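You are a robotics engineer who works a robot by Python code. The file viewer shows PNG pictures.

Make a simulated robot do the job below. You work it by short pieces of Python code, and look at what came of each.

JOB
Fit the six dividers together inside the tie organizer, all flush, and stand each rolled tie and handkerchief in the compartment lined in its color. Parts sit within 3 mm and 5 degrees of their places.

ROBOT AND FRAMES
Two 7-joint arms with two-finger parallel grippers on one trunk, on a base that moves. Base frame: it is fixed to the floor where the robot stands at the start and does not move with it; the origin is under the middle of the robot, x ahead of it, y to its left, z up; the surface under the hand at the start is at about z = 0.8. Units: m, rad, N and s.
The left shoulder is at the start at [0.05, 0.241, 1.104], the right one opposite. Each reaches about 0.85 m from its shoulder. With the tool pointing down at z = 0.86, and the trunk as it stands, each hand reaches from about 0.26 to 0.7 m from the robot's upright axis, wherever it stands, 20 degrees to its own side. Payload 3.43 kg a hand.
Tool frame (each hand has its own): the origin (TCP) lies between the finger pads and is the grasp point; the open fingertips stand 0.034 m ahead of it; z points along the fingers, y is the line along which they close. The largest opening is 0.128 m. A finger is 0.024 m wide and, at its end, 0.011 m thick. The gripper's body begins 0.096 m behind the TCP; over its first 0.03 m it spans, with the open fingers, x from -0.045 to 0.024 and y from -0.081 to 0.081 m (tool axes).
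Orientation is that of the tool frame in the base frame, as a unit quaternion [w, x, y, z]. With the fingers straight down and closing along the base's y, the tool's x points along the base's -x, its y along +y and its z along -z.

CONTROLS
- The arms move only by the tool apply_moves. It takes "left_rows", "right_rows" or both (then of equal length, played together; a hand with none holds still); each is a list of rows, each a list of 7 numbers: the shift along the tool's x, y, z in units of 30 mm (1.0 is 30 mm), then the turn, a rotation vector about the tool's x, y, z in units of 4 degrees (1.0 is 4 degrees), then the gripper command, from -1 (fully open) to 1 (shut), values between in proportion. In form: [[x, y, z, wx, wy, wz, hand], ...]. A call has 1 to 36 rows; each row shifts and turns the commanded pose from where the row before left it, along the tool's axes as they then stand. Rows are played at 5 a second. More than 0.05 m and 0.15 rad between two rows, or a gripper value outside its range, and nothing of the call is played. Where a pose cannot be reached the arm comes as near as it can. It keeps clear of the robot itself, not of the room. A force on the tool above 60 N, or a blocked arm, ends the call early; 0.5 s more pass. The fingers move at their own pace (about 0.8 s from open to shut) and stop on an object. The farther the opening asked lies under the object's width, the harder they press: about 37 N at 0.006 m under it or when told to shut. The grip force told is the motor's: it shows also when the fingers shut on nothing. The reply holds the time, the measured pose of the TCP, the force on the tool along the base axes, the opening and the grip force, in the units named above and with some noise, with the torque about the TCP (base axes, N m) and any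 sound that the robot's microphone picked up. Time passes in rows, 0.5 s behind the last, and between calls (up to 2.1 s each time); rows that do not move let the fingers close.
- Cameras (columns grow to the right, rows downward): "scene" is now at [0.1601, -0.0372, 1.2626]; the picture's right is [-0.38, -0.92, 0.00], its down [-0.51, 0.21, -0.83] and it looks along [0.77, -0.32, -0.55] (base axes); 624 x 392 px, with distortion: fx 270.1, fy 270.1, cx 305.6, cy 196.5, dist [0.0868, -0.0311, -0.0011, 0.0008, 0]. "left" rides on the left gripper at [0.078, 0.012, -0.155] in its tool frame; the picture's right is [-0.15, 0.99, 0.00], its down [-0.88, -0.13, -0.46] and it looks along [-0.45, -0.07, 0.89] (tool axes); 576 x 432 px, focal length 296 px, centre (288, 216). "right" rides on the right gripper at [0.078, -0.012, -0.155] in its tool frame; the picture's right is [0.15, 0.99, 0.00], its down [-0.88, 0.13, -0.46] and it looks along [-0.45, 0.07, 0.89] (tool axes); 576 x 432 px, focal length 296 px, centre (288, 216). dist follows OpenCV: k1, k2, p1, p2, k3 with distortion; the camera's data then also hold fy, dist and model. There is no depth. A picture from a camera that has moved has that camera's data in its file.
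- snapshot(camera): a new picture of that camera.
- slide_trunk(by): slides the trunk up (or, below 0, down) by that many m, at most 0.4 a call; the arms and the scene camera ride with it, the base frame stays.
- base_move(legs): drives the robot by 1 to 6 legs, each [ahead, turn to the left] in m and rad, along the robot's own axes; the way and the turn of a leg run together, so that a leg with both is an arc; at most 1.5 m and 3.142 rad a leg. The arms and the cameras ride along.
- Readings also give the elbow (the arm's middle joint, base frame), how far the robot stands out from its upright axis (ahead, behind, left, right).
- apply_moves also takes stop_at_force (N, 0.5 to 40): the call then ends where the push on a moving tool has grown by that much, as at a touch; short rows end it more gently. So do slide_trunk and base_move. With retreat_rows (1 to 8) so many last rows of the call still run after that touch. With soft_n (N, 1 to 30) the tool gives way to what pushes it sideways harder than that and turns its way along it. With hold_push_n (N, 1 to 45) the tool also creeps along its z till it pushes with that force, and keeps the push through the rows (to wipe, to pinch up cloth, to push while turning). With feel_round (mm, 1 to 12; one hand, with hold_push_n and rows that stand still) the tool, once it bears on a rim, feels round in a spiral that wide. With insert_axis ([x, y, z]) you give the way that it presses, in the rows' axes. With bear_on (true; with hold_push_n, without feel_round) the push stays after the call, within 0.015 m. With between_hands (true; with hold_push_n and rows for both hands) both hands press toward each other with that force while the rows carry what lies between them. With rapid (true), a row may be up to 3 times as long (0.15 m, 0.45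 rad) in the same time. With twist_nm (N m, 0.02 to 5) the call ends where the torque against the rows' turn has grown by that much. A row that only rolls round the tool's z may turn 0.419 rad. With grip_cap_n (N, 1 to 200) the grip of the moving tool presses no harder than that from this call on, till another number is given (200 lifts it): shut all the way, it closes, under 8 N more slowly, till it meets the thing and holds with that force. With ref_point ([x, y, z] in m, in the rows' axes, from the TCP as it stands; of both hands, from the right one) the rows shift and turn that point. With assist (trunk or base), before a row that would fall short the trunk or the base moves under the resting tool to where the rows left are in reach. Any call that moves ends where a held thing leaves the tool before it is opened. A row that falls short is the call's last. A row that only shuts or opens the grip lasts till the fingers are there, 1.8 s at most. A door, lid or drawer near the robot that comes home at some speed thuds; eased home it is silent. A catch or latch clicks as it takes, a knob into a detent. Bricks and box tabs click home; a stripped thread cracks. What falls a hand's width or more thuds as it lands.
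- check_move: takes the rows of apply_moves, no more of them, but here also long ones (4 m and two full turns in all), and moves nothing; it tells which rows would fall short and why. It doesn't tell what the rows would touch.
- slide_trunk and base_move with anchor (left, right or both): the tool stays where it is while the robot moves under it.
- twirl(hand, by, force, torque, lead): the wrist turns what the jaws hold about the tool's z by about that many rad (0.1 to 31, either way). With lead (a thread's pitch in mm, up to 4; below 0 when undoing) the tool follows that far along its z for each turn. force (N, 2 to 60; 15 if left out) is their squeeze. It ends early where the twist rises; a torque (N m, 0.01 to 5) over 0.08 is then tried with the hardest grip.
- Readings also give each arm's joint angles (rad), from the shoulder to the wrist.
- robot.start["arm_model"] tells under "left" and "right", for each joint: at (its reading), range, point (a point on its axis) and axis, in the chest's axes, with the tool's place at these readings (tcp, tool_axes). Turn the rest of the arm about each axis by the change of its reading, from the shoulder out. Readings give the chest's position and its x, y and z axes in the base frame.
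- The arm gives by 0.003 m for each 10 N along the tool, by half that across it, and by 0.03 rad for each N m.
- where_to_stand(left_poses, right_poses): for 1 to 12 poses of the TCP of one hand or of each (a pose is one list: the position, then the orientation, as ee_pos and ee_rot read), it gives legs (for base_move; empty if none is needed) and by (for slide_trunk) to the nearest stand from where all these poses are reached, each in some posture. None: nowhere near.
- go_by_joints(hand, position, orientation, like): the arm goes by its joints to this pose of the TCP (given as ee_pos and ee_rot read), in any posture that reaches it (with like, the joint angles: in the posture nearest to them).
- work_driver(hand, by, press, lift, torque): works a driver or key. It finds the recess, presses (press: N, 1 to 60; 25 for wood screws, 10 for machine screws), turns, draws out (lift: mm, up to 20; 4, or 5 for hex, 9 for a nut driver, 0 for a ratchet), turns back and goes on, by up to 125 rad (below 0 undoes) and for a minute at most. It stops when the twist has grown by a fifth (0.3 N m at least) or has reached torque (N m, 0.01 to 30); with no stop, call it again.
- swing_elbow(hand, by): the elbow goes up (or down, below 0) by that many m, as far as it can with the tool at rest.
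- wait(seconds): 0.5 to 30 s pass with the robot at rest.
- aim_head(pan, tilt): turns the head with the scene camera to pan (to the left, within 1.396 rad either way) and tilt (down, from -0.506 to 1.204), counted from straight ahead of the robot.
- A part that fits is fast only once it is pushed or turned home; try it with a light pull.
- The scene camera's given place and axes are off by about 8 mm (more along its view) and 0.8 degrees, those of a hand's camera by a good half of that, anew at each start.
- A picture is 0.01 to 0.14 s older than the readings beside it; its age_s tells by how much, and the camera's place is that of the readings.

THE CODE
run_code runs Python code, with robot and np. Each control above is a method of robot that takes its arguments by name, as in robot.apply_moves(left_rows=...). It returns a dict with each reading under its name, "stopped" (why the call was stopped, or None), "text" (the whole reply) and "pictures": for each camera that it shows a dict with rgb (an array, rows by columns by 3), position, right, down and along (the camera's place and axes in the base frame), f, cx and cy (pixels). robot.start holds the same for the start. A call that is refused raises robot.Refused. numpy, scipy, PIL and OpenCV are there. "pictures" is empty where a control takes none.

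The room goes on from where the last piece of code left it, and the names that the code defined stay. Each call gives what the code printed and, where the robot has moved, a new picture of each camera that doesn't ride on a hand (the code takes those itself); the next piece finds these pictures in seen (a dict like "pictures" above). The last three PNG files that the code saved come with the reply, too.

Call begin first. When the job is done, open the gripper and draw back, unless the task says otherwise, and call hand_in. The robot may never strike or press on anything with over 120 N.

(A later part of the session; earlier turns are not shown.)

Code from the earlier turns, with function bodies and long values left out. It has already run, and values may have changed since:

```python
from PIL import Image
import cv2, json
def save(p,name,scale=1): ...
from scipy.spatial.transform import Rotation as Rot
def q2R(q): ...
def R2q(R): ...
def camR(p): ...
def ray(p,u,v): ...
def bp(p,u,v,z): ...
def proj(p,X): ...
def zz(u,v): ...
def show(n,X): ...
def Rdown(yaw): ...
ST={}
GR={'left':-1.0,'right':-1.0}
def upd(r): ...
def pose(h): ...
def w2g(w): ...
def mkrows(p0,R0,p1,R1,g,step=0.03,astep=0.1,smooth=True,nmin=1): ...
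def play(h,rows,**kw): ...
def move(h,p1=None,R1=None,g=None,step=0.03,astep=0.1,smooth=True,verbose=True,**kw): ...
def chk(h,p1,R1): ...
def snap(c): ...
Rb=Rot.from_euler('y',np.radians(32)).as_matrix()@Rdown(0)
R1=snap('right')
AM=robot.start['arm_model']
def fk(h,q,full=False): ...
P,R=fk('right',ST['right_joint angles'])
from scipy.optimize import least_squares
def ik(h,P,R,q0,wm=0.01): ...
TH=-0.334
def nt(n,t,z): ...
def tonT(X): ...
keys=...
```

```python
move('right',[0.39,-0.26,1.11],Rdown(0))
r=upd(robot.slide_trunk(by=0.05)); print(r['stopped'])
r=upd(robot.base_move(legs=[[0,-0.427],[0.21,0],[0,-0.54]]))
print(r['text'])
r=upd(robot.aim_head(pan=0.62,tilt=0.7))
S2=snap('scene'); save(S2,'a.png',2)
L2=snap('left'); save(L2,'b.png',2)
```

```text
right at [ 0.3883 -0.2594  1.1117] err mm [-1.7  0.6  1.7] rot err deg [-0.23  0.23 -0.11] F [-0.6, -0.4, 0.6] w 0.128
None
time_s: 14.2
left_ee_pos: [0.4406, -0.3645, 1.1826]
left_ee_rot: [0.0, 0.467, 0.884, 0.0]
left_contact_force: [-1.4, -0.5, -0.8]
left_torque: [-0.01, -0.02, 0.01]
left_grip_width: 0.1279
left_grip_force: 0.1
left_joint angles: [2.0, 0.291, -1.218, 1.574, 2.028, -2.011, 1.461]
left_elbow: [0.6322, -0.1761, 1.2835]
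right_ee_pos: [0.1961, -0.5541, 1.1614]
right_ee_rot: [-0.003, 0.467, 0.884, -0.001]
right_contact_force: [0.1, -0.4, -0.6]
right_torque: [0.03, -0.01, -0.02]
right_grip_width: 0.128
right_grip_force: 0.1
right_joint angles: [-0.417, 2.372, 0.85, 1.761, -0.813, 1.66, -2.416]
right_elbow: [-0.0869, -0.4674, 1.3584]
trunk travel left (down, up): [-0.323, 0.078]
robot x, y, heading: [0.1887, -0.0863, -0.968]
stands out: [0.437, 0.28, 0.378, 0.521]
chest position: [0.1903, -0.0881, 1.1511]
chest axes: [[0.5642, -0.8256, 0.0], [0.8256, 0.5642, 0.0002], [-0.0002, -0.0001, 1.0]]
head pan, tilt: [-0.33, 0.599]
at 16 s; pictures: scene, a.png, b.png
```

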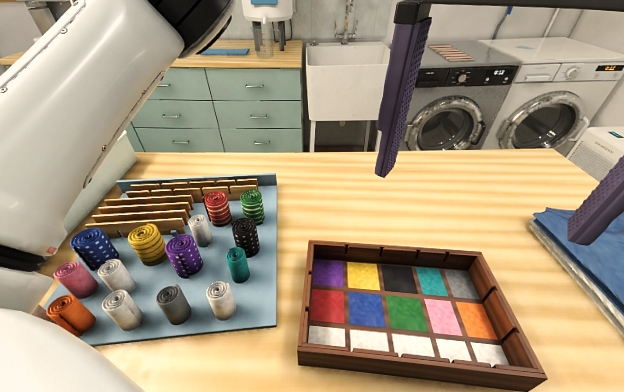

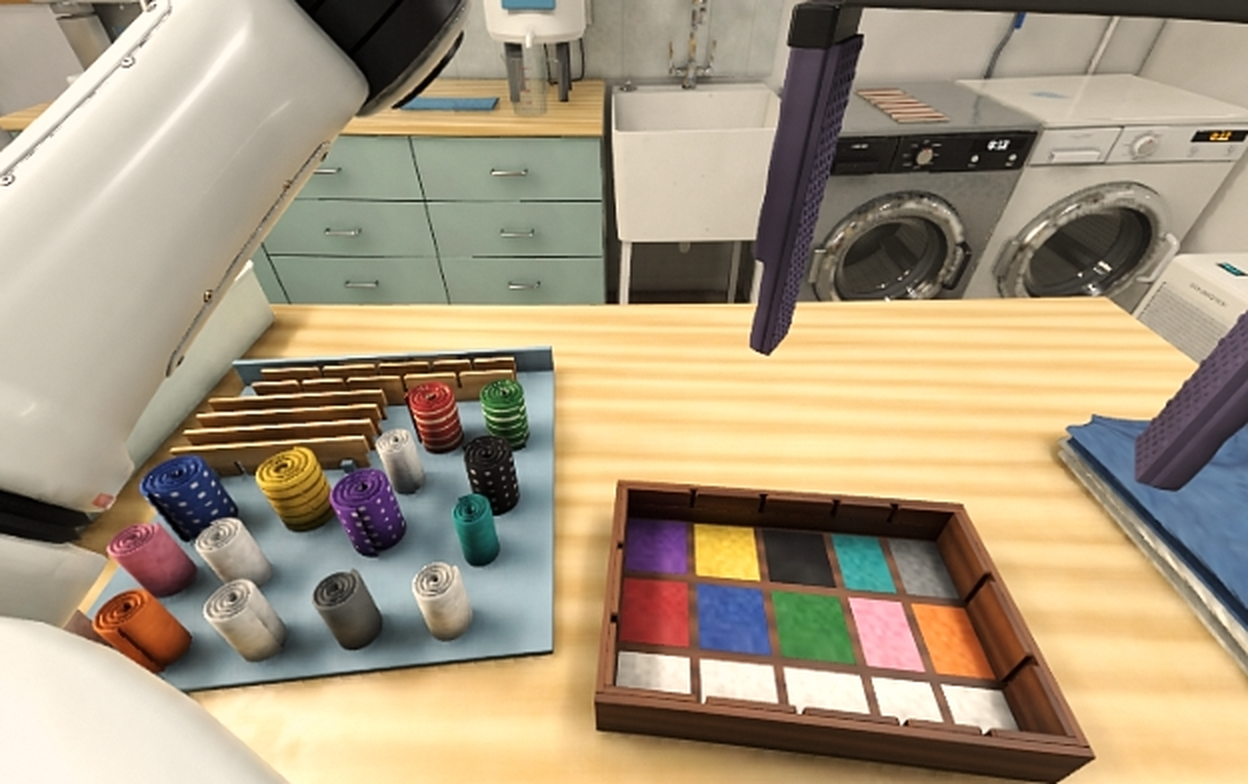

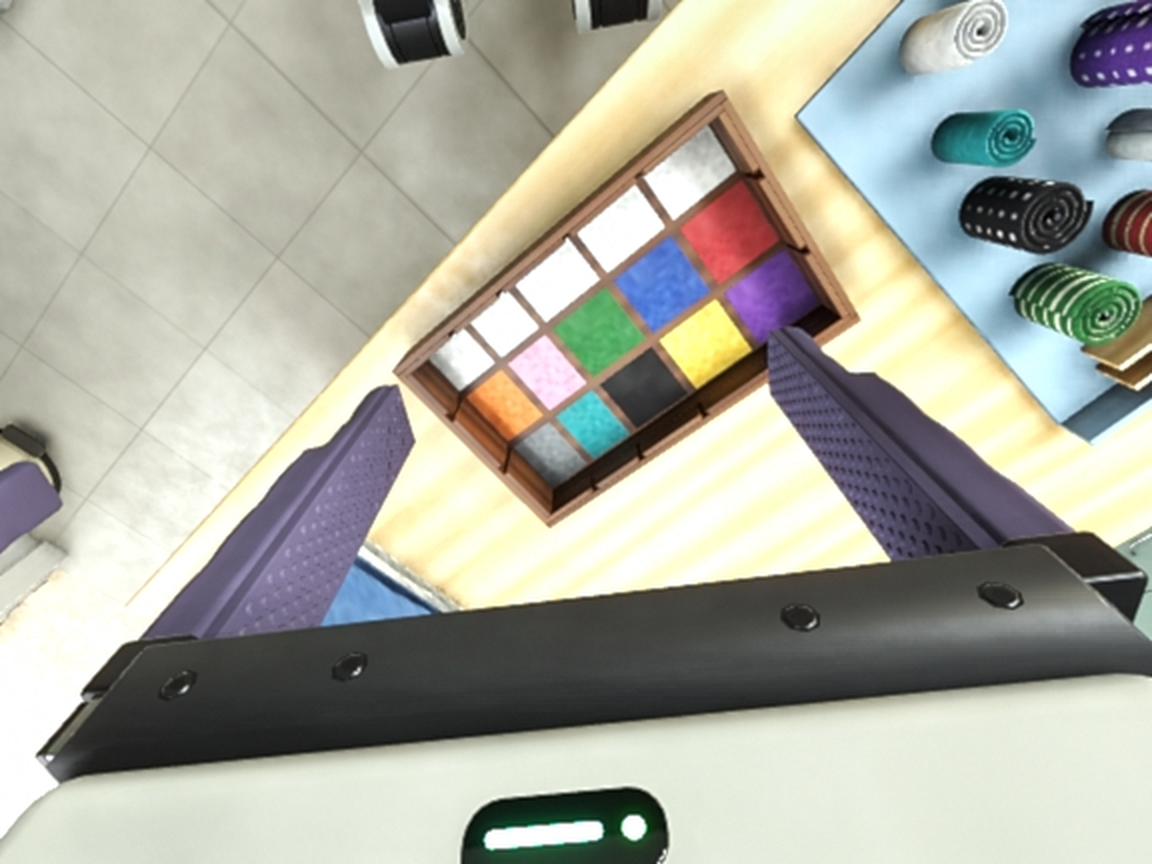

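```python
FR=[]
def grab(h,tag='',settle=0.5):
    if settle: upd(robot.wait(seconds=settle))
    p=snap(h); p['h']=h; p['tag']=tag; p['tp'],p['tR']=pose(h); p['w']=ST[h+'_grip_width']; p['q']=list(ST[h+'_joint angles']); p['chest']=list(ST['chest position'])
    FR.append(p); return p
BY=-0.431; BC=np.array([0.512,-0.43])
def sheet(ps,name,cols=3,rot=False):
    ims=[p['rgb'] if isinstance(p,dict) else p for p in ps]
    if rot: ims=[i[::-1,::-1] for i in ims]
    while len(ims)%cols: ims.append(np.zeros_like(ims[0]))
    Image.fromarray(np.vstack([np.hstack(ims[i:i+cols]) for i in range(0,len(ims),cols)])).save(name)
views=[(0,1.02,0,0),(0,0.95,0.03,0.0),(-45,0.97,0,0),(-90,1.02,0,0),(-135,0.97,0,0),(-180,0.97,-0.03,0)]
for yw,z,dn,dt in views:
    R=Rdown(BY+np.radians(yw)); P=np.r_[BC+Rot.from_euler('z',BY).as_matrix()[:2,:2]@[dn,dt],z]
    t=chk('left',P,R)['text']
    if 'every row' not in t: print(yw,t); continue
    move('left',P,R,g=1.0,astep=0.14); grab('left','box'); print(ST['left_joint angles'],ST['chest position'])
sheet(FR,'a.png')
```

```text
left at [ 0.5133 -0.4302  1.0199] err mm [ 1.3 -0.2 -0.1] rot err deg [ 0.11 -0.02  0.1 ] F [-0.2, -0.9, -0.2] w 0.0
[1.881, 0.387, -1.66, 1.567, 1.859, -1.602, 1.71] [0.193, -0.0884, 1.1519]
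left at [ 0.5385 -0.4425  0.9499] err mm [-0.8  0.  -0.1] rot err deg [ 0.14  0.09 -0.13] F [0.3, -0.2, -0.4] w 0.0
[1.778, 0.403, -1.747, 1.534, 1.766, -1.485, 1.644] [0.1914, -0.0865, 1.15]
left at [ 0.5102 -0.4306  0.9712] err mm [-1.8 -0.6  1.2] rot err deg [-0.61 -0.27  0.22] F [-0.1, -0.2, -0.4] w 0.0
[1.789, 0.4, -1.677, 1.621, 1.761, -1.538, 0.97] [0.1914, -0.0865, 1.1498]
left at [ 0.5149 -0.4301  1.0199] err mm [ 2.9 -0.1 -0.1] rot err deg [-0.05  0.51 -0.06] F [0.4, -0.2, -0.6] w 0.0
[1.822, 0.398, -1.573, 1.569, 1.81, -1.663, 0.154] [0.1918, -0.0865, 1.1481]
left at [ 0.5103 -0.4316  0.9691] err mm [-1.7 -1.6 -0.9] rot err deg [ 0.4  -0.28 -0.61] F [0.1, -0.7, -0.3] w 0.0
[1.698, 0.393, -1.571, 1.607, 1.689, -1.623, -0.604] [0.1923, -0.0887, 1.1527]
left at [ 0.4846 -0.4152  0.9709] err mm [-0.1  2.3  0.9] rot err deg [-0.16 -0.2   0.21] F [0.5, -0.1, 0.2] w 0.0
[1.705, 0.394, -1.557, 1.71, 1.698, -1.618, -1.278] [0.192, -0.0875, 1.1509]
at 29 s; pictures: scene, a.png
```

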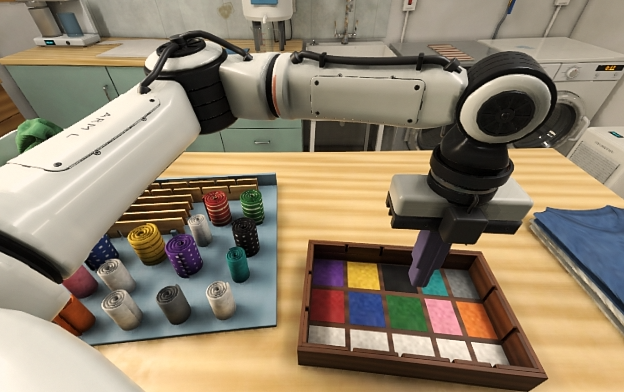

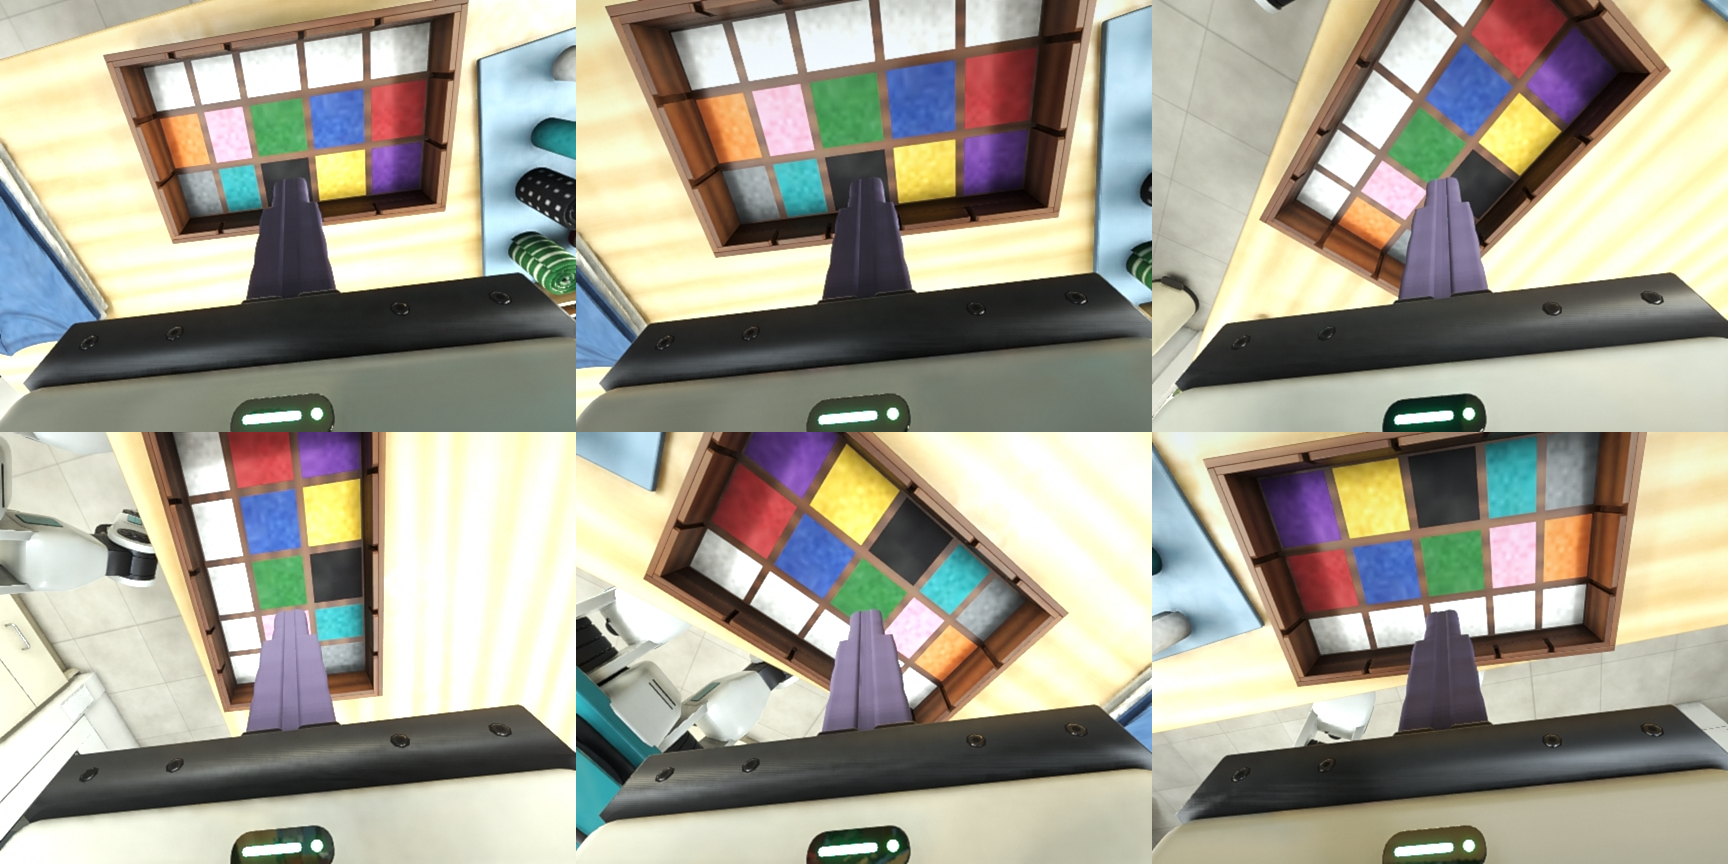

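```python
def Rz(a): return Rot.from_euler('z',a).as_matrix()
def rectify(p,c,yaw,z,hw=(0.14,0.2),res=0.0005,projf=None):
    # image: up = +n, left = +t
    ns=np.arange(hw[0],-hw[0],-res); ts=np.arange(hw[1],-hw[1],-res)
    N,T=np.meshgrid(ns,ts,indexing='ij')
    X=np.stack([N.ravel(),T.ravel(),np.zeros(N.size)],1)@Rz(yaw).T+np.r_[c[:2],z]
    uv=(projf or proj)(p,X).astype(np.float32).reshape(N.shape+(2,))
    return cv2.remap(p['rgb'],uv[...,0]-PO,uv[...,1]-PO,cv2.INTER_CUBIC)
PO=0.5
sheet([rectify(p,BC,BY,0.81,res=0.0007) for p in FR],'a.png')
for p in FR:
    print(p['tR'].T@(p['position']-p['tp']), (p['tR'].T@camR(p)).T.ravel())
```

```text
[ 0.0764  0.0117 -0.1553] [-0.1486  0.9889 -0.0002 -0.8798 -0.1323 -0.4566 -0.4516 -0.0677  0.8897]
[ 0.0762  0.0131 -0.1557] [-0.1467  0.9892  0.0012 -0.8795 -0.1299 -0.4578 -0.4527 -0.0682  0.8891]
[ 0.0779  0.013  -0.1542] [-0.1447  0.9895  0.0002 -0.8802 -0.1287 -0.4568 -0.452  -0.0662  0.8896]
[ 0.0779  0.0102 -0.1554] [-0.1455  0.9894  0.0008 -0.8817 -0.1293 -0.4537 -0.4488 -0.0667  0.8911]
[ 0.0783  0.0114 -0.1557] [-0.1455  0.9894  0.0008 -0.8805 -0.1291 -0.4561 -0.4512 -0.0671  0.8899]
[ 0.0787  0.0122 -0.1548] [-0.1479  0.989  -0.0011 -0.879  -0.132  -0.4582 -0.4533 -0.0668  0.8889]
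at 29 s; pictures: a.png
```

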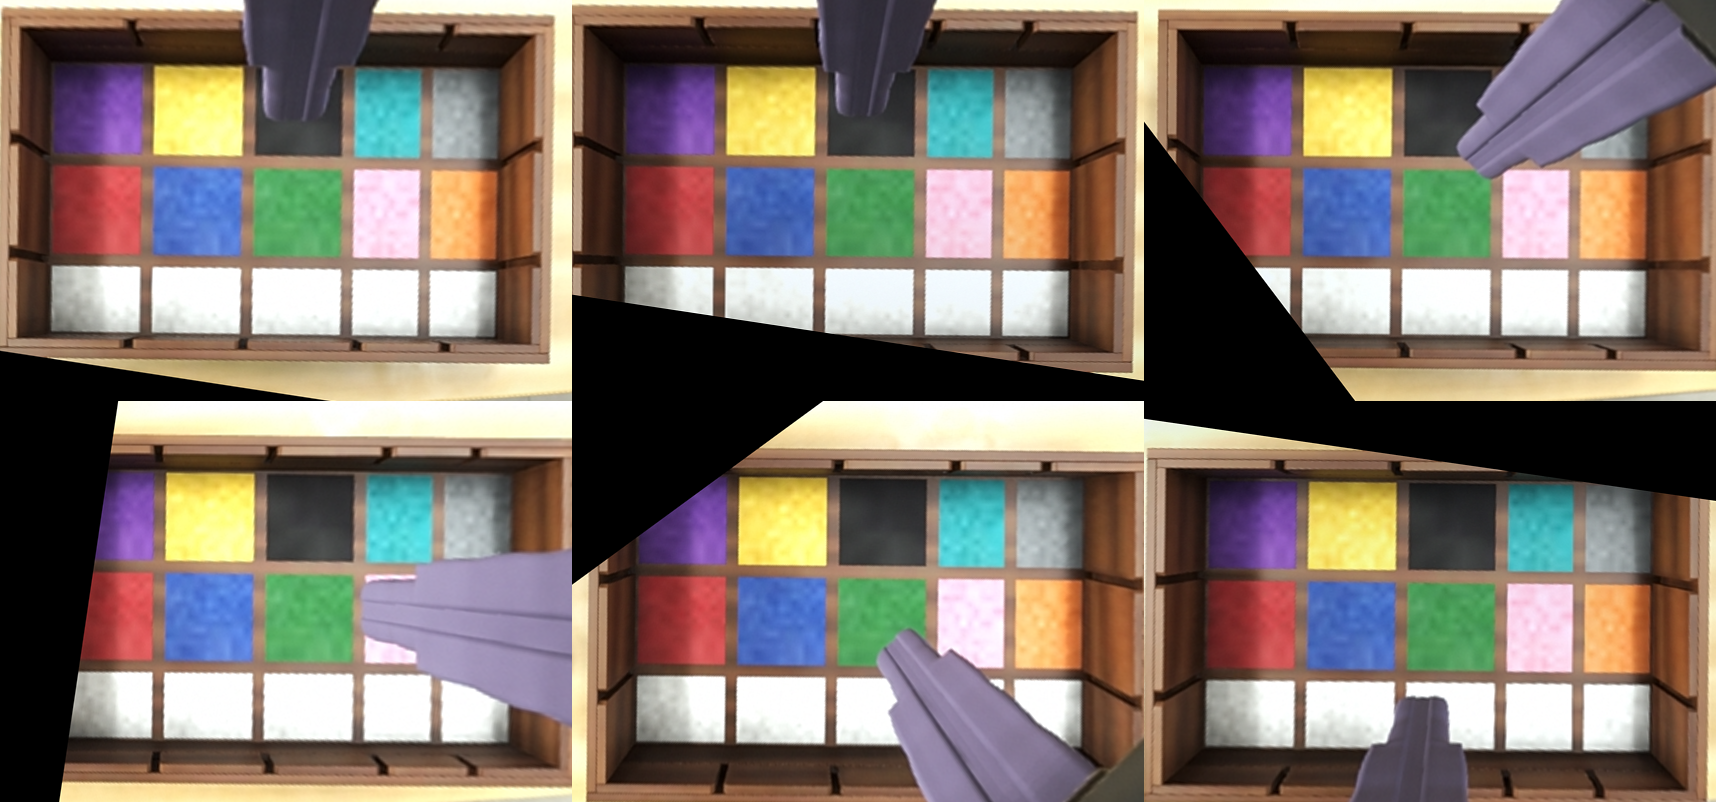

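```python
from scipy.ndimage import map_coordinates, gaussian_filter1d
F0=296.5
def pj(Rc,tc,X,f=F0):
    c=(np.atleast_2d(X)-tc)@Rc
    return np.stack([c[:,0]/c[:,2]*f+288,c[:,1]/c[:,2]*f+216],1)
NOM={}
def nominal(h):
    s=1 if h=='left' else -1
    al=np.array([-0.4515,-0.067*s,0.8897]); rt=np.array([-0.146*s,0.9893,0]); dn=np.cross(al,rt)
    M=np.array([rt,dn,al]).T; U,_,Vt=np.linalg.svd(M)
    return U@Vt,np.array([0.0776,0.0117*s,-0.155])
for h in('left','right'): NOM[h]=nominal(h)
def gmask(p,mount=None,extra=None):
    h=p['h']; Rm,tm=mount or NOM[h]; m=np.zeros((432,576),np.uint8); w=p['w']/2
    for s in(1,-1):
        for (z0,z1,th,hx) in[(0.0,0.036,0.012,0.013),(-0.096,0.012,0.022,0.013)]:
            P=[[x,s*y,z] for x in(-hx,hx) for y in(w,w+th) for z in(z0,z1)]
            cv2.fillConvexPoly(m,cv2.convexHull(pj(Rm,tm,np.array(P)).round().astype(np.int32)),1)
    if extra is not None:
        cv2.fillConvexPoly(m,cv2.convexHull(pj(Rm,tm,np.array(extra)).round().astype(np.int32)),1)
    poly=np.array([[0,400],[68,318],[525,268],[576,320],[576,432],[0,432]]) if h=='left' else np.array([[0,310],[60,264],[525,315],[576,385],[576,432],[0,432]])
    cv2.fillPoly(m,[poly.astype(np.int32)],1)
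    return cv2.dilate(m,np.ones((21,21),np.uint8))>0
def find_edges(p,uvA,uvB,nper,rng,mask,thr=6):
    # returns list of (frac along the segment, measured uv)
    img=p['rgb'].astype(float); d=uvB-uvA; L=np.linalg.norm(d); d=d/L; nrm=np.array([-d[1],d[0]]); out=[]
    s=np.arange(-rng-2,rng+2.01,0.25); a=np.linspace(-0.5,0.5,7)*L/nper
    for k in range(nper):
        fr=(k+0.5)/nper; c=uvA+d*L*fr
        if not(8<c[0]<568 and 8<c[1]<424) or mask[int(c[1]),int(c[0])]: continue
        G=c+s[:,None,None]*nrm+a[None,:,None]*d-PO
        pr=np.stack([map_coordinates(img[...,ch],[G[...,1],G[...,0]],order=1,mode='nearest').mean(1) for ch in range(3)],1)
        g=np.linalg.norm(gaussian_filter1d(pr,2.0,axis=0,order=1),axis=1)*4
        ins=np.where(abs(s)<=rng)[0]; i=ins[np.argmax(g[ins])]
        if g[i]<thr or i in(ins[0],ins[-1]): continue
        lo=i
        while lo>0 and g[lo-1]>0.5*g[i] and g[lo-1]<=g[lo]+1e-9: lo-=1
        hi=i
        while hi<len(s)-1 and g[hi+1]>0.5*g[i] and g[hi+1]<=g[hi]+1e-9: hi+=1
        wv=g[lo:hi+1]-0.5*g[i]; out.append((fr,c+nrm*(wv@s[lo:hi+1]/wv.sum())))
    return out
def cells(W,Wn,G):
    cw=[W,W,W,Wn,Wn]; rw=[W,W,Wn]
    t=(sum(cw)+4*G)/2; cs=[]
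    for w in cw: cs.append((t,t-w)); t-=w+G
    n=(sum(rw)+2*G)/2; rs=[]
    for w in rw: rs.append((n,n-w)); n-=w+G
    return cs,rs
def floor_segs(W,Wn,G,white=False):
    cs,rs=cells(W,Wn,G); S=[]; m=0.004
    for i,(n1,n0) in enumerate(rs):
        if i==2 and not white: continue
        for j,(t1,t0) in enumerate(cs):
            if i>0: S.append([[n1,t1-m,0],[n1,t0+m,0]])
            if i<2: S.append([[n0,t1-m,0],[n0,t0+m,0]])
            if j>0: S.append([[n1-m,t1,0],[n0+m,t1,0]])
            if j<4: S.append([[n1-m,t0,0],[n0+m,t0,0]])
    return np.array(S)
def measure(p,Rc,tc,S,rng,mask,nper=3):
    idx=[];uv=[]
    for k,(A,B) in enumerate(S):
        if ((np.array([A,B])-tc)@Rc)[:,2].min()<0.02: continue
        a,b=pj(Rc,tc,np.array([A,B]))
        for fr,m in find_edges(p,a,b,nper,rng,mask): idx.append(k); uv.append(m)
    return np.array(idx,int),np.array(uv).reshape(-1,2)
def lres(Rc,tc,S,idx,uv,f=F0):
    a=pj(Rc,tc,S[idx,0],f); b=pj(Rc,tc,S[idx,1],f); d=b-a; d/=np.linalg.norm(d,axis=1)[:,None]
    return (uv-a)[:,1]*d[:,0]-(uv-a)[:,0]*d[:,1]
# first guess of the centre of the floor in each rectified view (px)
cg=[(275,201),(846-572,203),(1424-1144,201),(287,608-401),(858-572,611-401),(1429-1144,616-401)]
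PAR=[0.0616,0.046,0.0087]; EST=[]
for p,(x,y) in zip(FR,cg):
    c=np.r_[BC,0.81]+Rz(BY)@[0.14-y*0.0007,0.2-x*0.0007,0]; Rb=Rz(BY-0.006)
    Rc=Rb.T@camR(p); tc=Rb.T@(p['position']-c); mk=gmask(p); S=floor_segs(*PAR)
    for rng in(3.5,3,2):
        idx,uv=measure(p,Rc,tc,S,rng,mk)
        s=least_squares(lambda x:lres(Rot.from_rotvec(x[:3]).as_matrix()@Rc,tc+x[3:],S,idx,uv),np.zeros(6),loss='soft_l1',f_scale=0.3)
        Rc=Rot.from_rotvec(s.x[:3]).as_matrix()@Rc; tc=tc+s.x[3:]
    p['idx'],p['uv']=idx,uv; EST.append((Rc,tc))
    Rb=camR(p)@Rc.T
    print(len(idx),'rms',np.std(s.fun).round(2),'box',p['position']-Rb@tc,np.degrees(Rot.from_matrix(Rb).as_rotvec()).round(2))
```

```text
83 rms 0.13 box [ 0.5148 -0.4229  0.809 ] [  0.2   -0.42 -25.4 ]
85 rms 0.13 box [ 0.5145 -0.4233  0.8091] [  0.21  -0.34 -25.28]
58 rms 0.14 box [ 0.5125 -0.4264  0.8087] [ -0.08  -0.89 -25.19]
52 rms 0.15 box [ 0.5082 -0.4291  0.809 ] [  0.37  -0.84 -25.26]
79 rms 0.15 box [ 0.5052 -0.4282  0.8091] [  0.12   0.21 -25.3 ]
90 rms 0.15 box [ 0.5031 -0.425   0.8083] [  0.21   0.41 -25.33]
at 29 s; pictures: none, as the robot has not moved
```

```python
def rv(x): return Rot.from_rotvec(x).as_matrix()
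def basepose(p,src):
    Rm,tm=NOM[p['h']]
    Rcam=camR(p)@Rm.T; pcam=p['position']-Rcam@tm
    if src=='cam': return pcam,Rcam
    if src=='ee': return p['tp'],p['tR']
    if src=='avg': return (pcam+p['tp'])/2, Rcam@rv(Rot.from_matrix(Rcam.T@p['tR']).as_rotvec()/2)
    if src=='fk':
        P,R=fk(p['h'],p['q']); return Rz(HD)@P+CH,Rz(HD)@R
HD=-0.971; CH=np.mean([p['chest'] for p in FR],0)
def calib(frames,src,sp=0.0007,sr=0.002,fixf=True):
    n=len(frames); Rm0,tm0=NOM['left']
    def un(x): return Rm0@rv(x[:3]),tm0+x[3:6],x[6:9],Rz(x[9]),x[10:13],F0+x[13]
    def f(x):
        Rm,tm,c,Rb,par,ff=un(x); S=floor_segs(*par); out=[]
        for i,p in enumerate(frames):
            P,R=basepose(p,src); e=x[14+6*i:20+6*i]; P=P+e[3:]; R=rv(e[:3])@R
            out.append(lres(Rb.T@R@Rm,Rb.T@(P+R@tm-c),S,p['idx'],p['uv'],ff)/0.25)
            out.append(e[:3]/sr); out.append(e[3:]/sp)
        out.append(x[:3]/0.01); out.append(x[3:6]/0.005); out.append([x[13]/(0.01 if fixf else 5)])
        return np.concatenate(out)
    x0=np.r_[np.zeros(6),0.51,-0.425,0.809,-0.441,PAR,0,np.zeros(6*n)]
    s=least_squares(f,x0,x_scale=np.r_[[.01]*3,[.005]*3,[.005]*3,.01,[.001]*3,3,[.002,.002,.002,.001,.001,.001]*n])
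    x=s.x; sd=np.sqrt(np.diag(np.linalg.inv(s.jac.T@s.jac)))
    print(src,'cost',round(s.cost,1),'mount rot deg',np.degrees(x[:3]).round(2),'+-',np.degrees(sd[:3]).round(2),'mm',(x[3:6]*1e3).round(1),'+-',(sd[3:6]*1e3).round(1),'box',x[6:9],np.degrees(x[9]).round(2),'par',x[10:13]*1e3,'df',x[13].round(2))
    E=x[14:].reshape(-1,6); print(' per-view rms rot deg',np.degrees(E[:,:3].std(0)).round(3),'mm',(E[:,3:].std(0)*1e3).round(2))
    return un(x),E
for src in['cam','ee','avg','fk']: calib(FR,src)
```

```text
cam cost 73.0 mount rot deg [ 0.22 -0.08 -0.13] +- [0.1  0.25 0.47] mm [ 3.4 -2.5  0.1] +- [0.9 0.8 5. ] box [ 0.5087 -0.4237  0.808 ] -25.21 par [61.6871 45.7736  8.7752] df -0.0
 per-view rms rot deg [0.028 0.041 0.061] mm [0.43 0.31 0.3 ]
ee cost 74.2 mount rot deg [ 0.2  -0.33  0.29] +- [0.1  0.25 0.47] mm [ 3.1 -1.8  0.3] +- [0.9 0.8 5. ] box [ 0.5079 -0.424   0.8081] -25.68 par [61.5878 45.7026  8.7609] df -0.0
 per-view rms rot deg [0.046 0.023 0.038] mm [0.43 0.6  0.34]
avg cost 71.1 mount rot deg [ 0.21 -0.21  0.08] +- [0.1  0.25 0.47] mm [ 3.3 -2.1  0.2] +- [0.9 0.8 5. ] box [ 0.5083 -0.4239  0.8081] -25.45 par [61.6315 45.7337  8.7672] df -0.0
 per-view rms rot deg [0.023 0.021 0.031] mm [0.33 0.33 0.2 ]
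fk cost 79.7 mount rot deg [ 0.18 -0.15  0.07] +- [0.1  0.25 0.47] mm [ 3.  -2.2 -0.2] +- [0.9 0.8 5. ] box [ 0.5085 -0.4241  0.8095] -25.36 par [61.3074 45.4985  8.7221] df -0.0
 per-view rms rot deg [0.027 0.035 0.032] mm [0.29 0.26 1.18]
at 29 s; pictures: none, as the robot has not moved
```

```python
CMD={}
def sync(h):
    CMD[h]=pose(h)
def go(h,p1=None,R1=None,g=None,step=0.03,astep=0.12,smooth=True,verbose=True,**kw):
    p0,R0=CMD[h]
    if p1 is None:p1=p0
    if R1 is None:R1=R0
    p1=np.array(p1,float)
    if g is not None: GR[h]=g
    r=play(h,mkrows(p0,R0,p1,R1,GR[h],step,astep,smooth),**kw)
    CMD[h]=(p1,R1); p,R=pose(h)
    if verbose: print(h,'at',p,'err mm',((p-p1)*1000).round(1),'deg',np.degrees(Rot.from_matrix(R@R1.T).as_rotvec()).round(2),'F',ST[h+'_contact_force'],'w',ST[h+'_grip_width'])
    if r['stopped']: sync(h)
    return r
def ok(h,P,R):
    t=chk(h,P,R)['text']
    if 'every row' in t: return True
    print('NOT OK',t); return False
CMD['left']=basepose(FR[-1],'avg'); sync('right')
BC=np.array([0.5083,-0.4239]); BY=np.radians(-25.45)
def bx(n,t,z): return np.r_[BC,0]+Rz(BY)@[n,t,z]
def Rt(yaw,pitch=0,roll=0): return Rdown(yaw)@rv([0,np.radians(pitch),0])@rv([np.radians(roll),0,0])
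# pitch>0 makes the camera look more straight down
views=[(-180,0,0,0.0,0.10,0.99),(-180,0,0,0.0,-0.10,0.99),(-180,25,0,0.06,0,0.97),(-180,0,25,0,-0.03,0.98),(-180,0,-25,0,0.03,0.98),(-90,25,0,0,0.05,1.0),(-90,0,25,0.0,0.03,0.98),(-90,0,-25,0.0,0.03,0.98),(-90,-20,0,0,0.08,0.98),(0,0,0,0.03,0.10,0.98),(0,0,0,0.03,-0.10,0.98),(0,25,0,-0.03,0,0.98),(0,0,25,0.03,0.03,0.98),(0,0,-25,0.03,-0.03,0.98),(0,-15,0,0.05,0,0.97)]
n0=len(FR)
for yw,pt,rl,n,t,z in views:
    R=Rt(BY+np.radians(yw),pt,rl); P=bx(n,t,z)
    if not ok('left',P,R): continue
    go('left',P,R); p=grab('left','box'); p['cmd']=CMD['left']
sheet([cv2.resize(p['rgb'],(384,288),interpolation=cv2.INTER_AREA) for p in FR[n0:]],'a.png',cols=4)
```

```text
left at [ 0.5518 -0.3317  0.99  ] err mm [0.5 1.9 0. ] deg [-0.05 -0.22  0.16] F [0.6, 1.0, 0.9] w 0.0
left at [ 0.4657 -0.5152  0.9901] err mm [ 0.4 -1.   0.1] deg [0.14 0.09 0.04] F [0.1, -0.6, 0.5] w 0.0
left at [ 0.5611 -0.45    0.9677] err mm [-1.4 -0.3 -2.3] deg [-0.13  0.38 -0.29] F [0.6, 1.3, -0.2] w 0.0
left at [ 0.494  -0.4516  0.9807] err mm [-1.4 -0.6  0.7] deg [ 0.48  0.02 -0.21] F [-0.4, 0.0, -0.6] w 0.0
left at [ 0.5216 -0.3979  0.981 ] err mm [ 0.4 -1.1  1. ] deg [-0.14 -0.16  0.04] F [-0.2, 0.8, 0.1] w 0.0
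left at [ 0.5309 -0.3788  1.001 ] err mm [ 1.1 -0.   1. ] deg [-0.01 -0.25 -0.22] F [0.5, 0.3, 0.3] w 0.0
left at [ 0.5223 -0.398   0.9804] err mm [ 1.1 -1.2  0.4] deg [-0.25  0.17  0.  ] F [0.0, 0.0, 0.7] w 0.0
left at [ 0.5224 -0.3978  0.98  ] err mm [ 1.2 -1.   0. ] deg [0.04 0.12 0.09] F [-0.5, -0.1, -0.4] w 0.0
left at [ 0.5424 -0.3524  0.9812] err mm [-0.3 -0.7  1.2] deg [ 0.05  0.05 -0.12] F [0.2, 0.4, -0.4] w 0.0
left at [ 0.5798 -0.3491  0.9795] err mm [ 1.4 -2.6 -0.5] deg [ 0.    0.   -0.09] F [0.0, 0.4, -1.0] w 0.0
left at [ 0.493  -0.5277  0.9796] err mm [ 0.6 -0.6 -0.4] deg [ 0.03  0.11 -0.2 ] F [0.1, 0.5, 0.3] w 0.0
left at [ 0.4812 -0.4109  0.9804] err mm [-0.   0.1  0.4] deg [-0.34 -0.04 -0.05] F [0.0, 0.6, 0.0] w 0.0
left at [ 0.5496 -0.4101  0.9789] err mm [ 1.3 -0.4 -1.1] deg [-0.17  0.37 -0.32] F [0.0, 0.5, 0.0] w 0.0
left at [ 0.5243 -0.4647  0.9786] err mm [ 1.8 -0.8 -1.4] deg [-0.18  0.35  0.08] F [1.1, 0.4, 0.2] w 0.0
left at [ 0.5535 -0.4485  0.9699] err mm [ 0.1 -3.1 -0.1] deg [-0.46  0.02 -0.24] F [-0.8, -0.1, -0.2] w 0.0
at 67 s; pictures: scene, a.png
```

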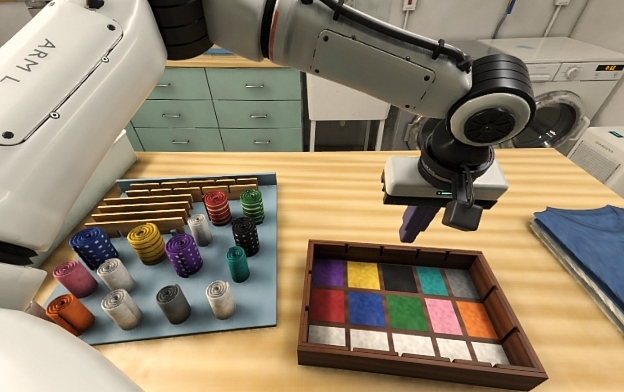

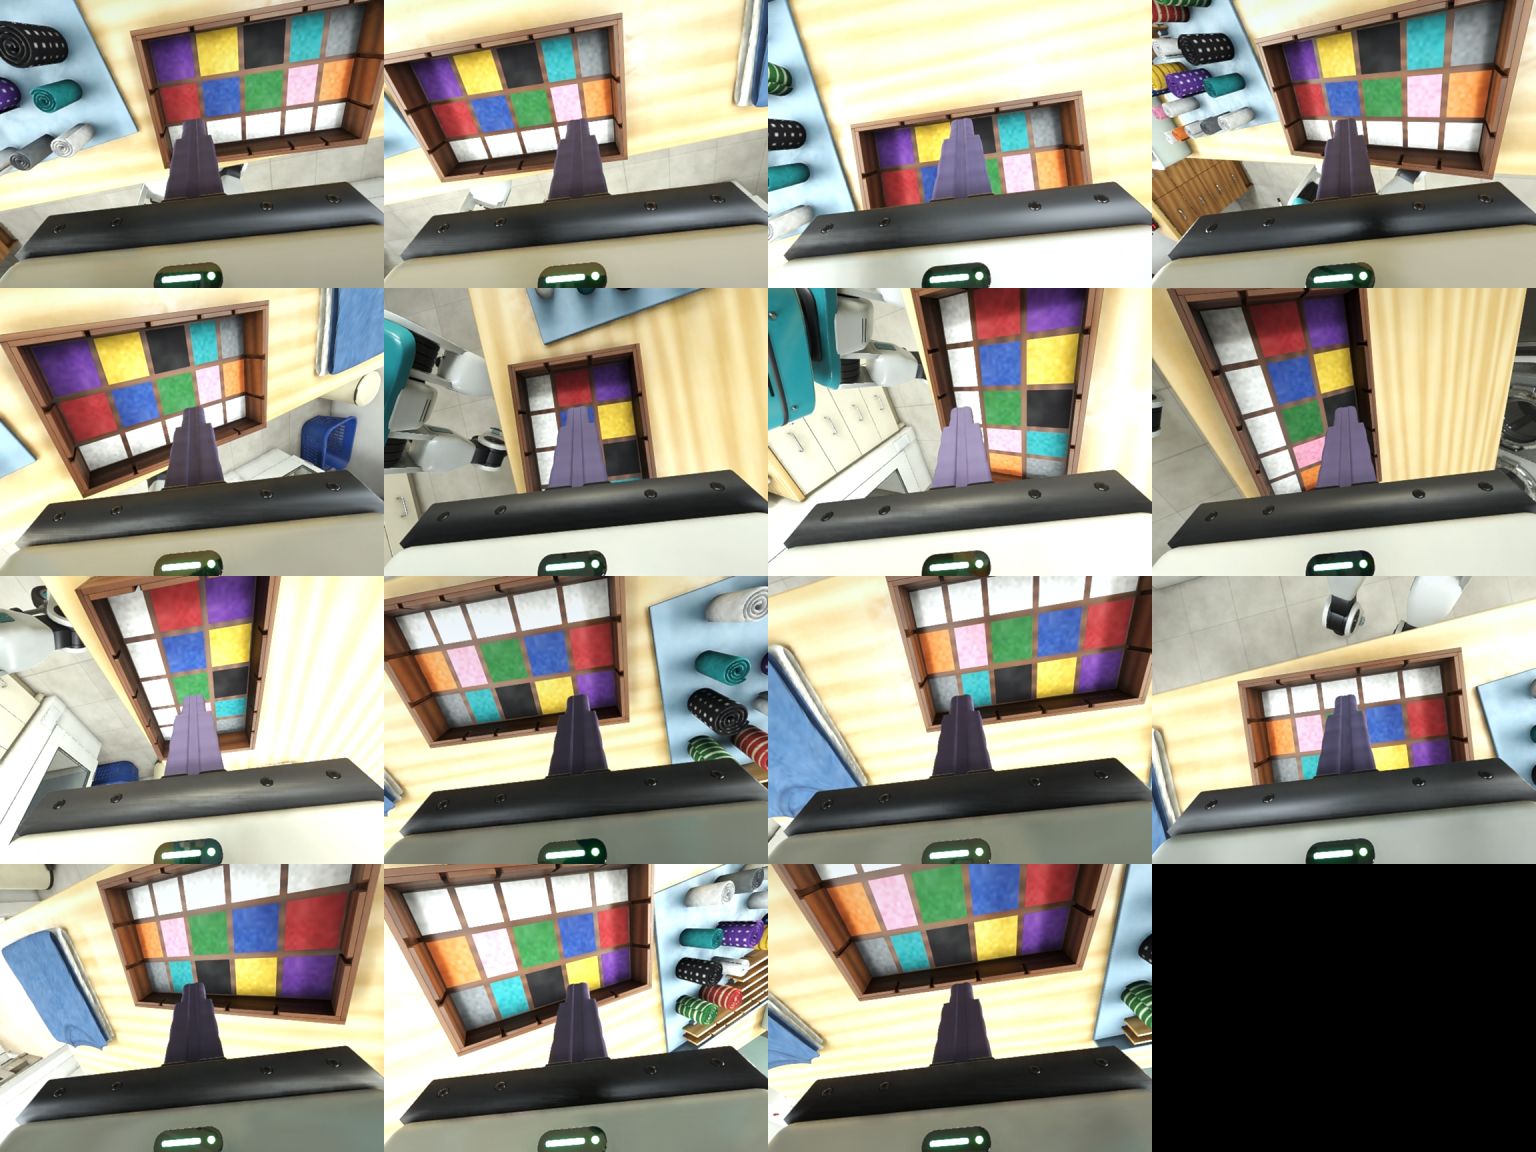

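```python
(Rm,tm,BOXC,BOXR,PAR,ff),E=calib(FR[:6],'avg')
MNT={'left':(Rm,tm),'right':NOM['right']}
def campose(p,src='avg'):
    P,R=basepose(p,src); Rm,tm=MNT[p['h']]; return R@Rm,P+R@tm
def fitview(p,S,mk=None,rngs=(3.5,2.5,2),prior=(0.004,0.0015),Rb=None,cb=None):
    Rb=BOXR if Rb is None else Rb; cb=BOXC if cb is None else cb
    Rc0,tc0=campose(p); Rc0=Rb.T@Rc0; tc0=Rb.T@(tc0-cb); x=np.zeros(6)
    if mk is None: mk=gmask(p,MNT[p['h']])
    for rng in rngs:
        idx,uv=measure(p,rv(x[:3])@Rc0,tc0+x[3:],S,rng,mk)
        s=least_squares(lambda x:np.r_[lres(rv(x[:3])@Rc0,tc0+x[3:],S,idx,uv)/0.25,x[:3]/prior[0],x[3:]/prior[1]],x,loss='soft_l1',f_scale=1.5,x_scale=[.002]*3+[.001]*3); x=s.x
    res=s.fun[:-6]*0.25; keep=abs(res)<0.8
    p['idx'],p['uv']=idx[keep],uv[keep]; p['Rcb'],p['tcb']=rv(x[:3])@Rc0,tc0+x[3:]
    return keep.sum(),len(keep),res[keep].std().round(2),x
for p in FR[6:]: print(fitview(p,floor_segs(*PAR),prior=(0.02,0.01)))
_bp=basepose
def basepose(p,src):
    if src=='cmd': return p['cmd']
    return _bp(p,src)
for src in['cam','ee','cmd']: calib(FR[6:],src,fixf=False)
(Rm,tm,BOXC,BOXR,PAR,ff),E=calib(FR,'avg',fixf=False)
```

```text
avg cost 71.1 mount rot deg [ 0.21 -0.21  0.08] +- [0.1  0.25 0.47] mm [ 3.3 -2.1  0.2] +- [0.9 0.8 5. ] box [ 0.5083 -0.4239  0.8081] -25.45 par [61.6315 45.7337  8.7672] df -0.0
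 per-view rms rot deg [0.023 0.021 0.031] mm [0.33 0.33 0.2 ]
(np.int64(88), 88, np.float64(0.1), array([-0.0026, -0.0019, -0.    , -0.0009, -0.0001,  0.0004]))
(np.int64(86), 87, np.float64(0.15), array([-0.0002, -0.0019, -0.0016, -0.0014,  0.001 ,  0.0007]))
(np.int64(38), 38, np.float64(0.14), array([ 0.0001,  0.0029, -0.0009, -0.0015,  0.0001, -0.0007]))
(np.int64(90), 90, np.float64(0.13), array([ 0.002 , -0.0014, -0.0007, -0.0008, -0.0028, -0.0011]))
(np.int64(88), 88, np.float64(0.14), array([-0.0016, -0.0007,  0.0008,  0.0001,  0.0019, -0.0009]))
(np.int64(19), 19, np.float64(0.1), array([ 0.0079,  0.0126,  0.0028,  0.0043, -0.006 , -0.0008]))
(np.int64(75), 75, np.float64(0.13), array([-0.0019,  0.001 , -0.    ,  0.003 , -0.0004, -0.001 ]))
(np.int64(52), 52, np.float64(0.13), array([ 0.0027,  0.0042,  0.0001, -0.001 , -0.0015,  0.0002]))
(np.int64(54), 54, np.float64(0.13), array([ 0.0001, -0.0037,  0.0005, -0.0008,  0.0008, -0.0002]))
(np.int64(89), 89, np.float64(0.13), array([ 0.0004,  0.0015,  0.0012, -0.0006, -0.0012,  0.    ]))
(np.int64(88), 88, np.float64(0.15), array([-0.0001,  0.0002,  0.0004,  0.0009,  0.0007, -0.0002]))
(np.int64(39), 39, np.float64(0.11), array([ 0.0043,  0.0013, -0.0008,  0.0033, -0.0014, -0.0011]))
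(np.int64(88), 88, np.float64(0.13), array([0.0003, 0.0026, 0.001 , 0.0007, 0.0022, 0.0001]))
(np.int64(89), 89, np.float64(0.17), array([ 0.0027,  0.0067,  0.0003,  0.0023, -0.0024,  0.0005]))
(np.int64(83), 83, np.float64(0.14), array([-0.0002,  0.002 , -0.0009, -0.0004,  0.0009,  0.0001]))
cam cost 175.5 mount rot deg [ 0.28 -0.21  0.11] +- [0.05 0.06 0.1 ] mm [ 2.5 -2.1 -4.8] +- [0.5 0.3 0.8] box [ 0.5081 -0.4238  0.8121] -25.49 par [61.8989 46.0517  8.7876] df -0.64
 per-view rms rot deg [0.067 0.039 0.06 ] mm [0.6  0.6  0.37]
ee cost 173.9 mount rot deg [ 0.3  -0.3   0.31] +- [0.05 0.06 0.1 ] mm [ 3.1 -1.7 -6.8] +- [0.5 0.3 0.8] box [ 0.5081 -0.424   0.8121] -25.67 par [62.2693 46.3187  8.8397] df -0.6
 per-view rms rot deg [0.052 0.038 0.062] mm [0.35 0.54 0.53]
cmd cost 196.1 mount rot deg [ 0.35 -0.32  0.1 ] +- [0.05 0.06 0.1 ] mm [ 1.8 -1.7 -6.5] +- [0.5 0.3 0.8] box [ 0.5077 -0.4233  0.8132] -25.43 par [62.0283 46.1216  8.8047] df -0.75
 per-view rms rot deg [0.079 0.068 0.082] mm [0.79 0.69 0.49]
avg cost 236.7 mount rot deg [ 0.28 -0.25  0.2 ] +- [0.05 0.06 0.1 ] mm [ 2.9 -1.9 -5.7] +- [0.4 0.3 0.8] box [ 0.5082 -0.4239  0.8121] -25.57 par [62.0805 46.1557  8.8194] df -0.74
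 per-view rms rot deg [0.043 0.029 0.042] mm [0.36 0.32 0.31]
at 67 s; pictures: none, as the robot has not moved
```

```python
MNT['left']=(Rm,tm); F0=float(ff)
def pj(Rc,tc,X,f=None):
    f=f or F0
    c=(np.atleast_2d(X)-tc)@Rc
    return np.stack([c[:,0]/c[:,2]*f+288,c[:,1]/c[:,2]*f+216],1)
def lres(Rc,tc,S,idx,uv,f=None):
    a=pj(Rc,tc,S[idx,0],f); b=pj(Rc,tc,S[idx,1],f); d=b-a; d/=np.linalg.norm(d,axis=1)[:,None]
    return (uv-a)[:,1]*d[:,0]-(uv-a)[:,0]*d[:,1]
BY=float(np.arctan2(BOXR[1,0],BOXR[0,0])); BC=BOXC[:2].copy()
for p in FR: fitview(p,floor_segs(*PAR),prior=(0.0015,0.0006))
def plane(p,Rc,tc,O,ex,ey,xr,yr,res):
    xs=np.arange(xr[0],xr[1],res*np.sign(xr[1]-xr[0])); ys=np.arange(yr[0],yr[1],res*np.sign(yr[1]-yr[0]))
    Y,X=np.meshgrid(ys,xs,indexing='ij')
    P=np.array(O)+X.ravel()[:,None]*np.array(ex)+Y.ravel()[:,None]*np.array(ey)
    uv=pj(Rc,tc,P).astype(np.float32).reshape(X.shape+(2,))
    return cv2.remap(p['rgb'],uv[...,0]-PO,uv[...,1]-PO,cv2.INTER_CUBIC)
def rim_segs(hn,ht,z):
    S=[]
    for s in(1,-1):
        for a in np.linspace(-0.9,0.6,6):
            S.append([[s*hn,a*ht,z],[s*hn,(a+.3)*ht,z]])
        for a in np.linspace(-0.9,0.45,4):
            S.append([[a*hn,s*ht,z],[(a+.45)*hn,s*ht,z]])
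    return np.array(S)
ims=[plane(p,p['Rcb'],p['tcb'],[0,0,0.04],[0,1,0],[1,0,0],(0.19,-0.19),(0.125,-0.125),0.0005) for p in[FR[0],FR[5],FR[9],FR[18]]]
sheet(ims,'a.png',cols=2)
print(cells(*PAR))
```

```text
([(np.float64(0.15691535538197854), np.float64(0.09483481297795011)), (np.float64(0.08601541003744949), np.float64(0.023934867633421064)), (np.float64(0.015115464692920438), np.float64(-0.046965077711107986)), (np.float64(-0.05578448065160861), np.float64(-0.10194021654654327)), (np.float64(-0.1107596194870439), np.float64(-0.15691535538197854))], [(np.float64(0.09397781329199638), np.float64(0.031897270887967955)), (np.float64(0.02307786794746733), np.float64(-0.039002674456561096)), (np.float64(-0.04782207739706172), np.float64(-0.09397781329199638))])
at 67 s; pictures: a.png
```

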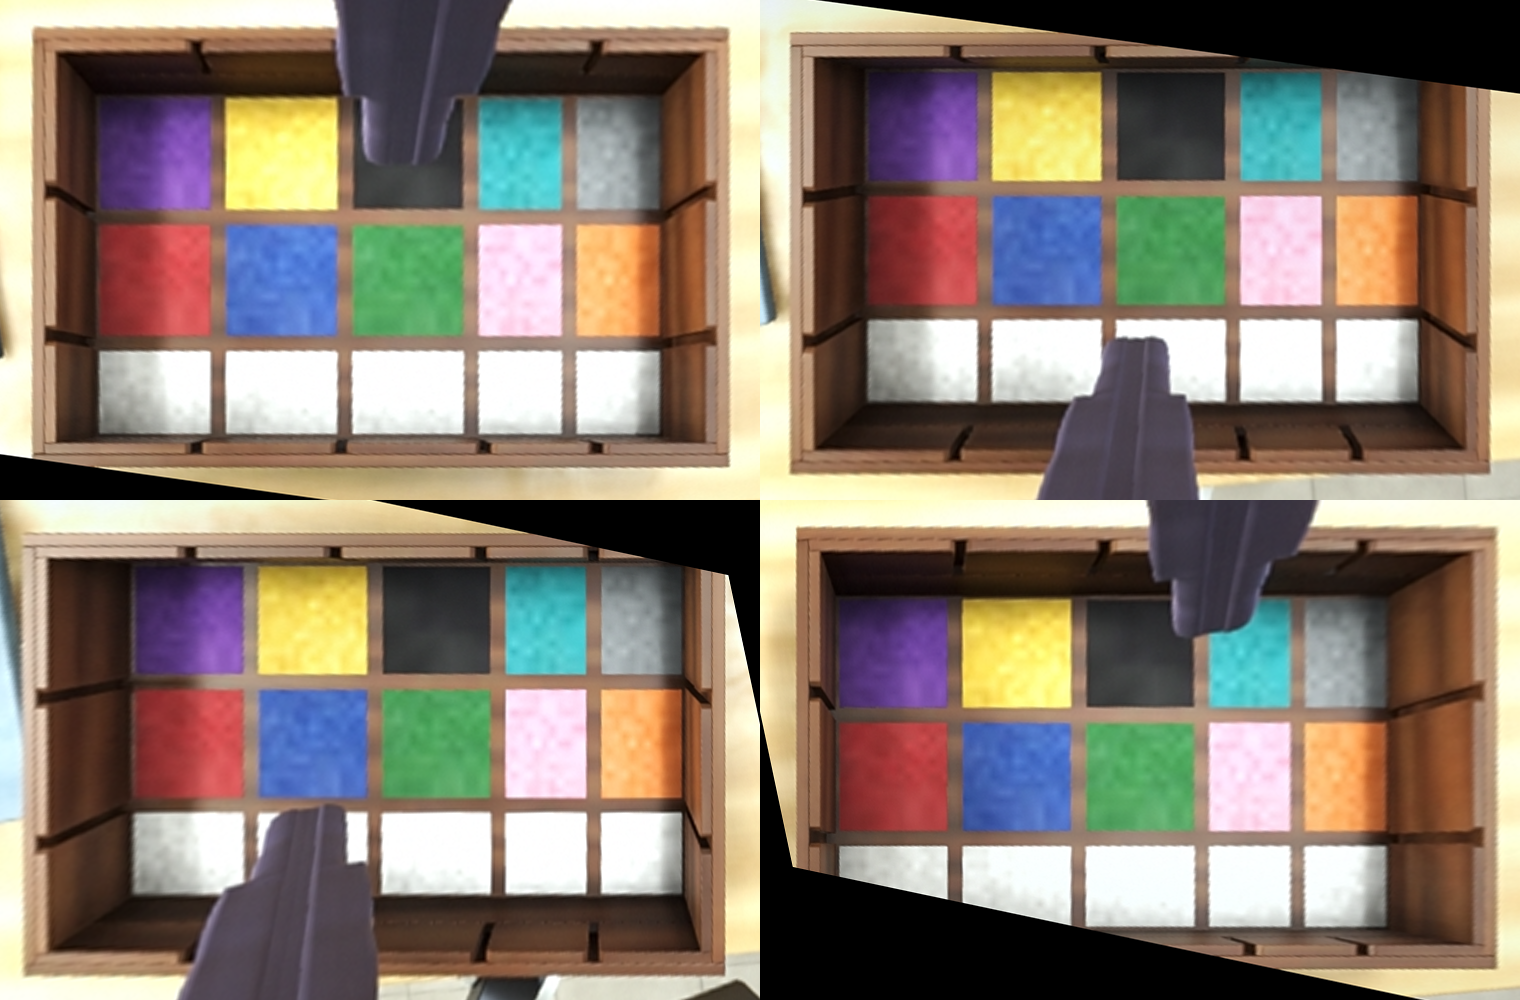

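```python
RIM=np.array([0.107,0.170,0.045])
for rng in(4,2.5,2):
    S=rim_segs(*RIM); M=[(p,)+measure(p,p['Rcb'],p['tcb'],S,rng,gmask(p,MNT['left']),2) for p in FR]
    s=least_squares(lambda x:np.concatenate([lres(p['Rcb'],p['tcb'],rim_segs(*x[:3])+[x[3],x[4],0],i,u) for p,i,u in M if len(i)]),np.r_[RIM,0,0],loss='cauchy',f_scale=0.3,x_scale=0.001); RIM=s.x[:3]
    print(s.x,np.median(abs(s.fun)))
ims=[plane(p,p['Rcb'],p['tcb'],[0,0,RIM[2]],[0,1,0],[1,0,0],(0.19,-0.19),(0.125,-0.125),0.00025) for p in[FR[1]]]
sheet(ims,'a.png',cols=1)
TY=np.radians(-15)
DC=np.array([0.93,-0.06])
go('left',bx(0.05,0,1.02),Rdown(TY))
n0=len(FR)
for yw,pt,rl,n,t,z in [(0,0,0,-0.10,0.0,1.0),(0,-20,0,-0.06,0.0,1.0),(0,0,0,-0.04,-0.08,0.97),(0,0,0,-0.04,0.06,0.97)]:
    R=Rt(TY+np.radians(yw),pt,rl); P=np.r_[DC,0]+Rz(TY)@[n,t,z]
    if not ok('left',P,R): continue
    go('left',P,R); p=grab('left','div')
sheet(FR[n0:],'b.png',cols=2,rot=True)
```

```text
[ 0.1078  0.1707  0.0469 -0.     -0.0001] 0.08251809308721225
[ 0.1077  0.1707  0.047   0.     -0.0001] 0.08410379252903155
[ 0.1077  0.1707  0.047   0.     -0.0001] 0.08375438203165597
left at [ 0.553  -0.4466  1.0179] err mm [-0.3 -1.1 -2.1] deg [-0.28  0.5  -0.17] F [-0.4, 1.2, -0.5] w 0.0
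left at [ 0.835  -0.0364  0.9976] err mm [ 1.6 -2.3 -2.4] deg [ 0.03  0.23 -0.17] F [-0.6, 0.1, 0.0] w 0.0
left at [ 0.873  -0.0461  0.9969] err mm [ 1.  -1.6 -3.1] deg [ 0.12  0.24 -0.03] F [-0.1, 0.8, -0.1] w 0.0
left at [ 0.8691 -0.1287  0.9677] err mm [-1.6 -1.8 -2.3] deg [-0.13 -0.1  -0.17] F [1.0, -0.2, 0.5] w 0.0
left at [0.9104 0.0069 0.9667] err mm [ 3.5 -1.4 -3.3] deg [-0.01 -0.11 -0.17] F [0.1, 0.2, -0.1] w 0.0
at 78 s; pictures: scene, a.png, b.png
```

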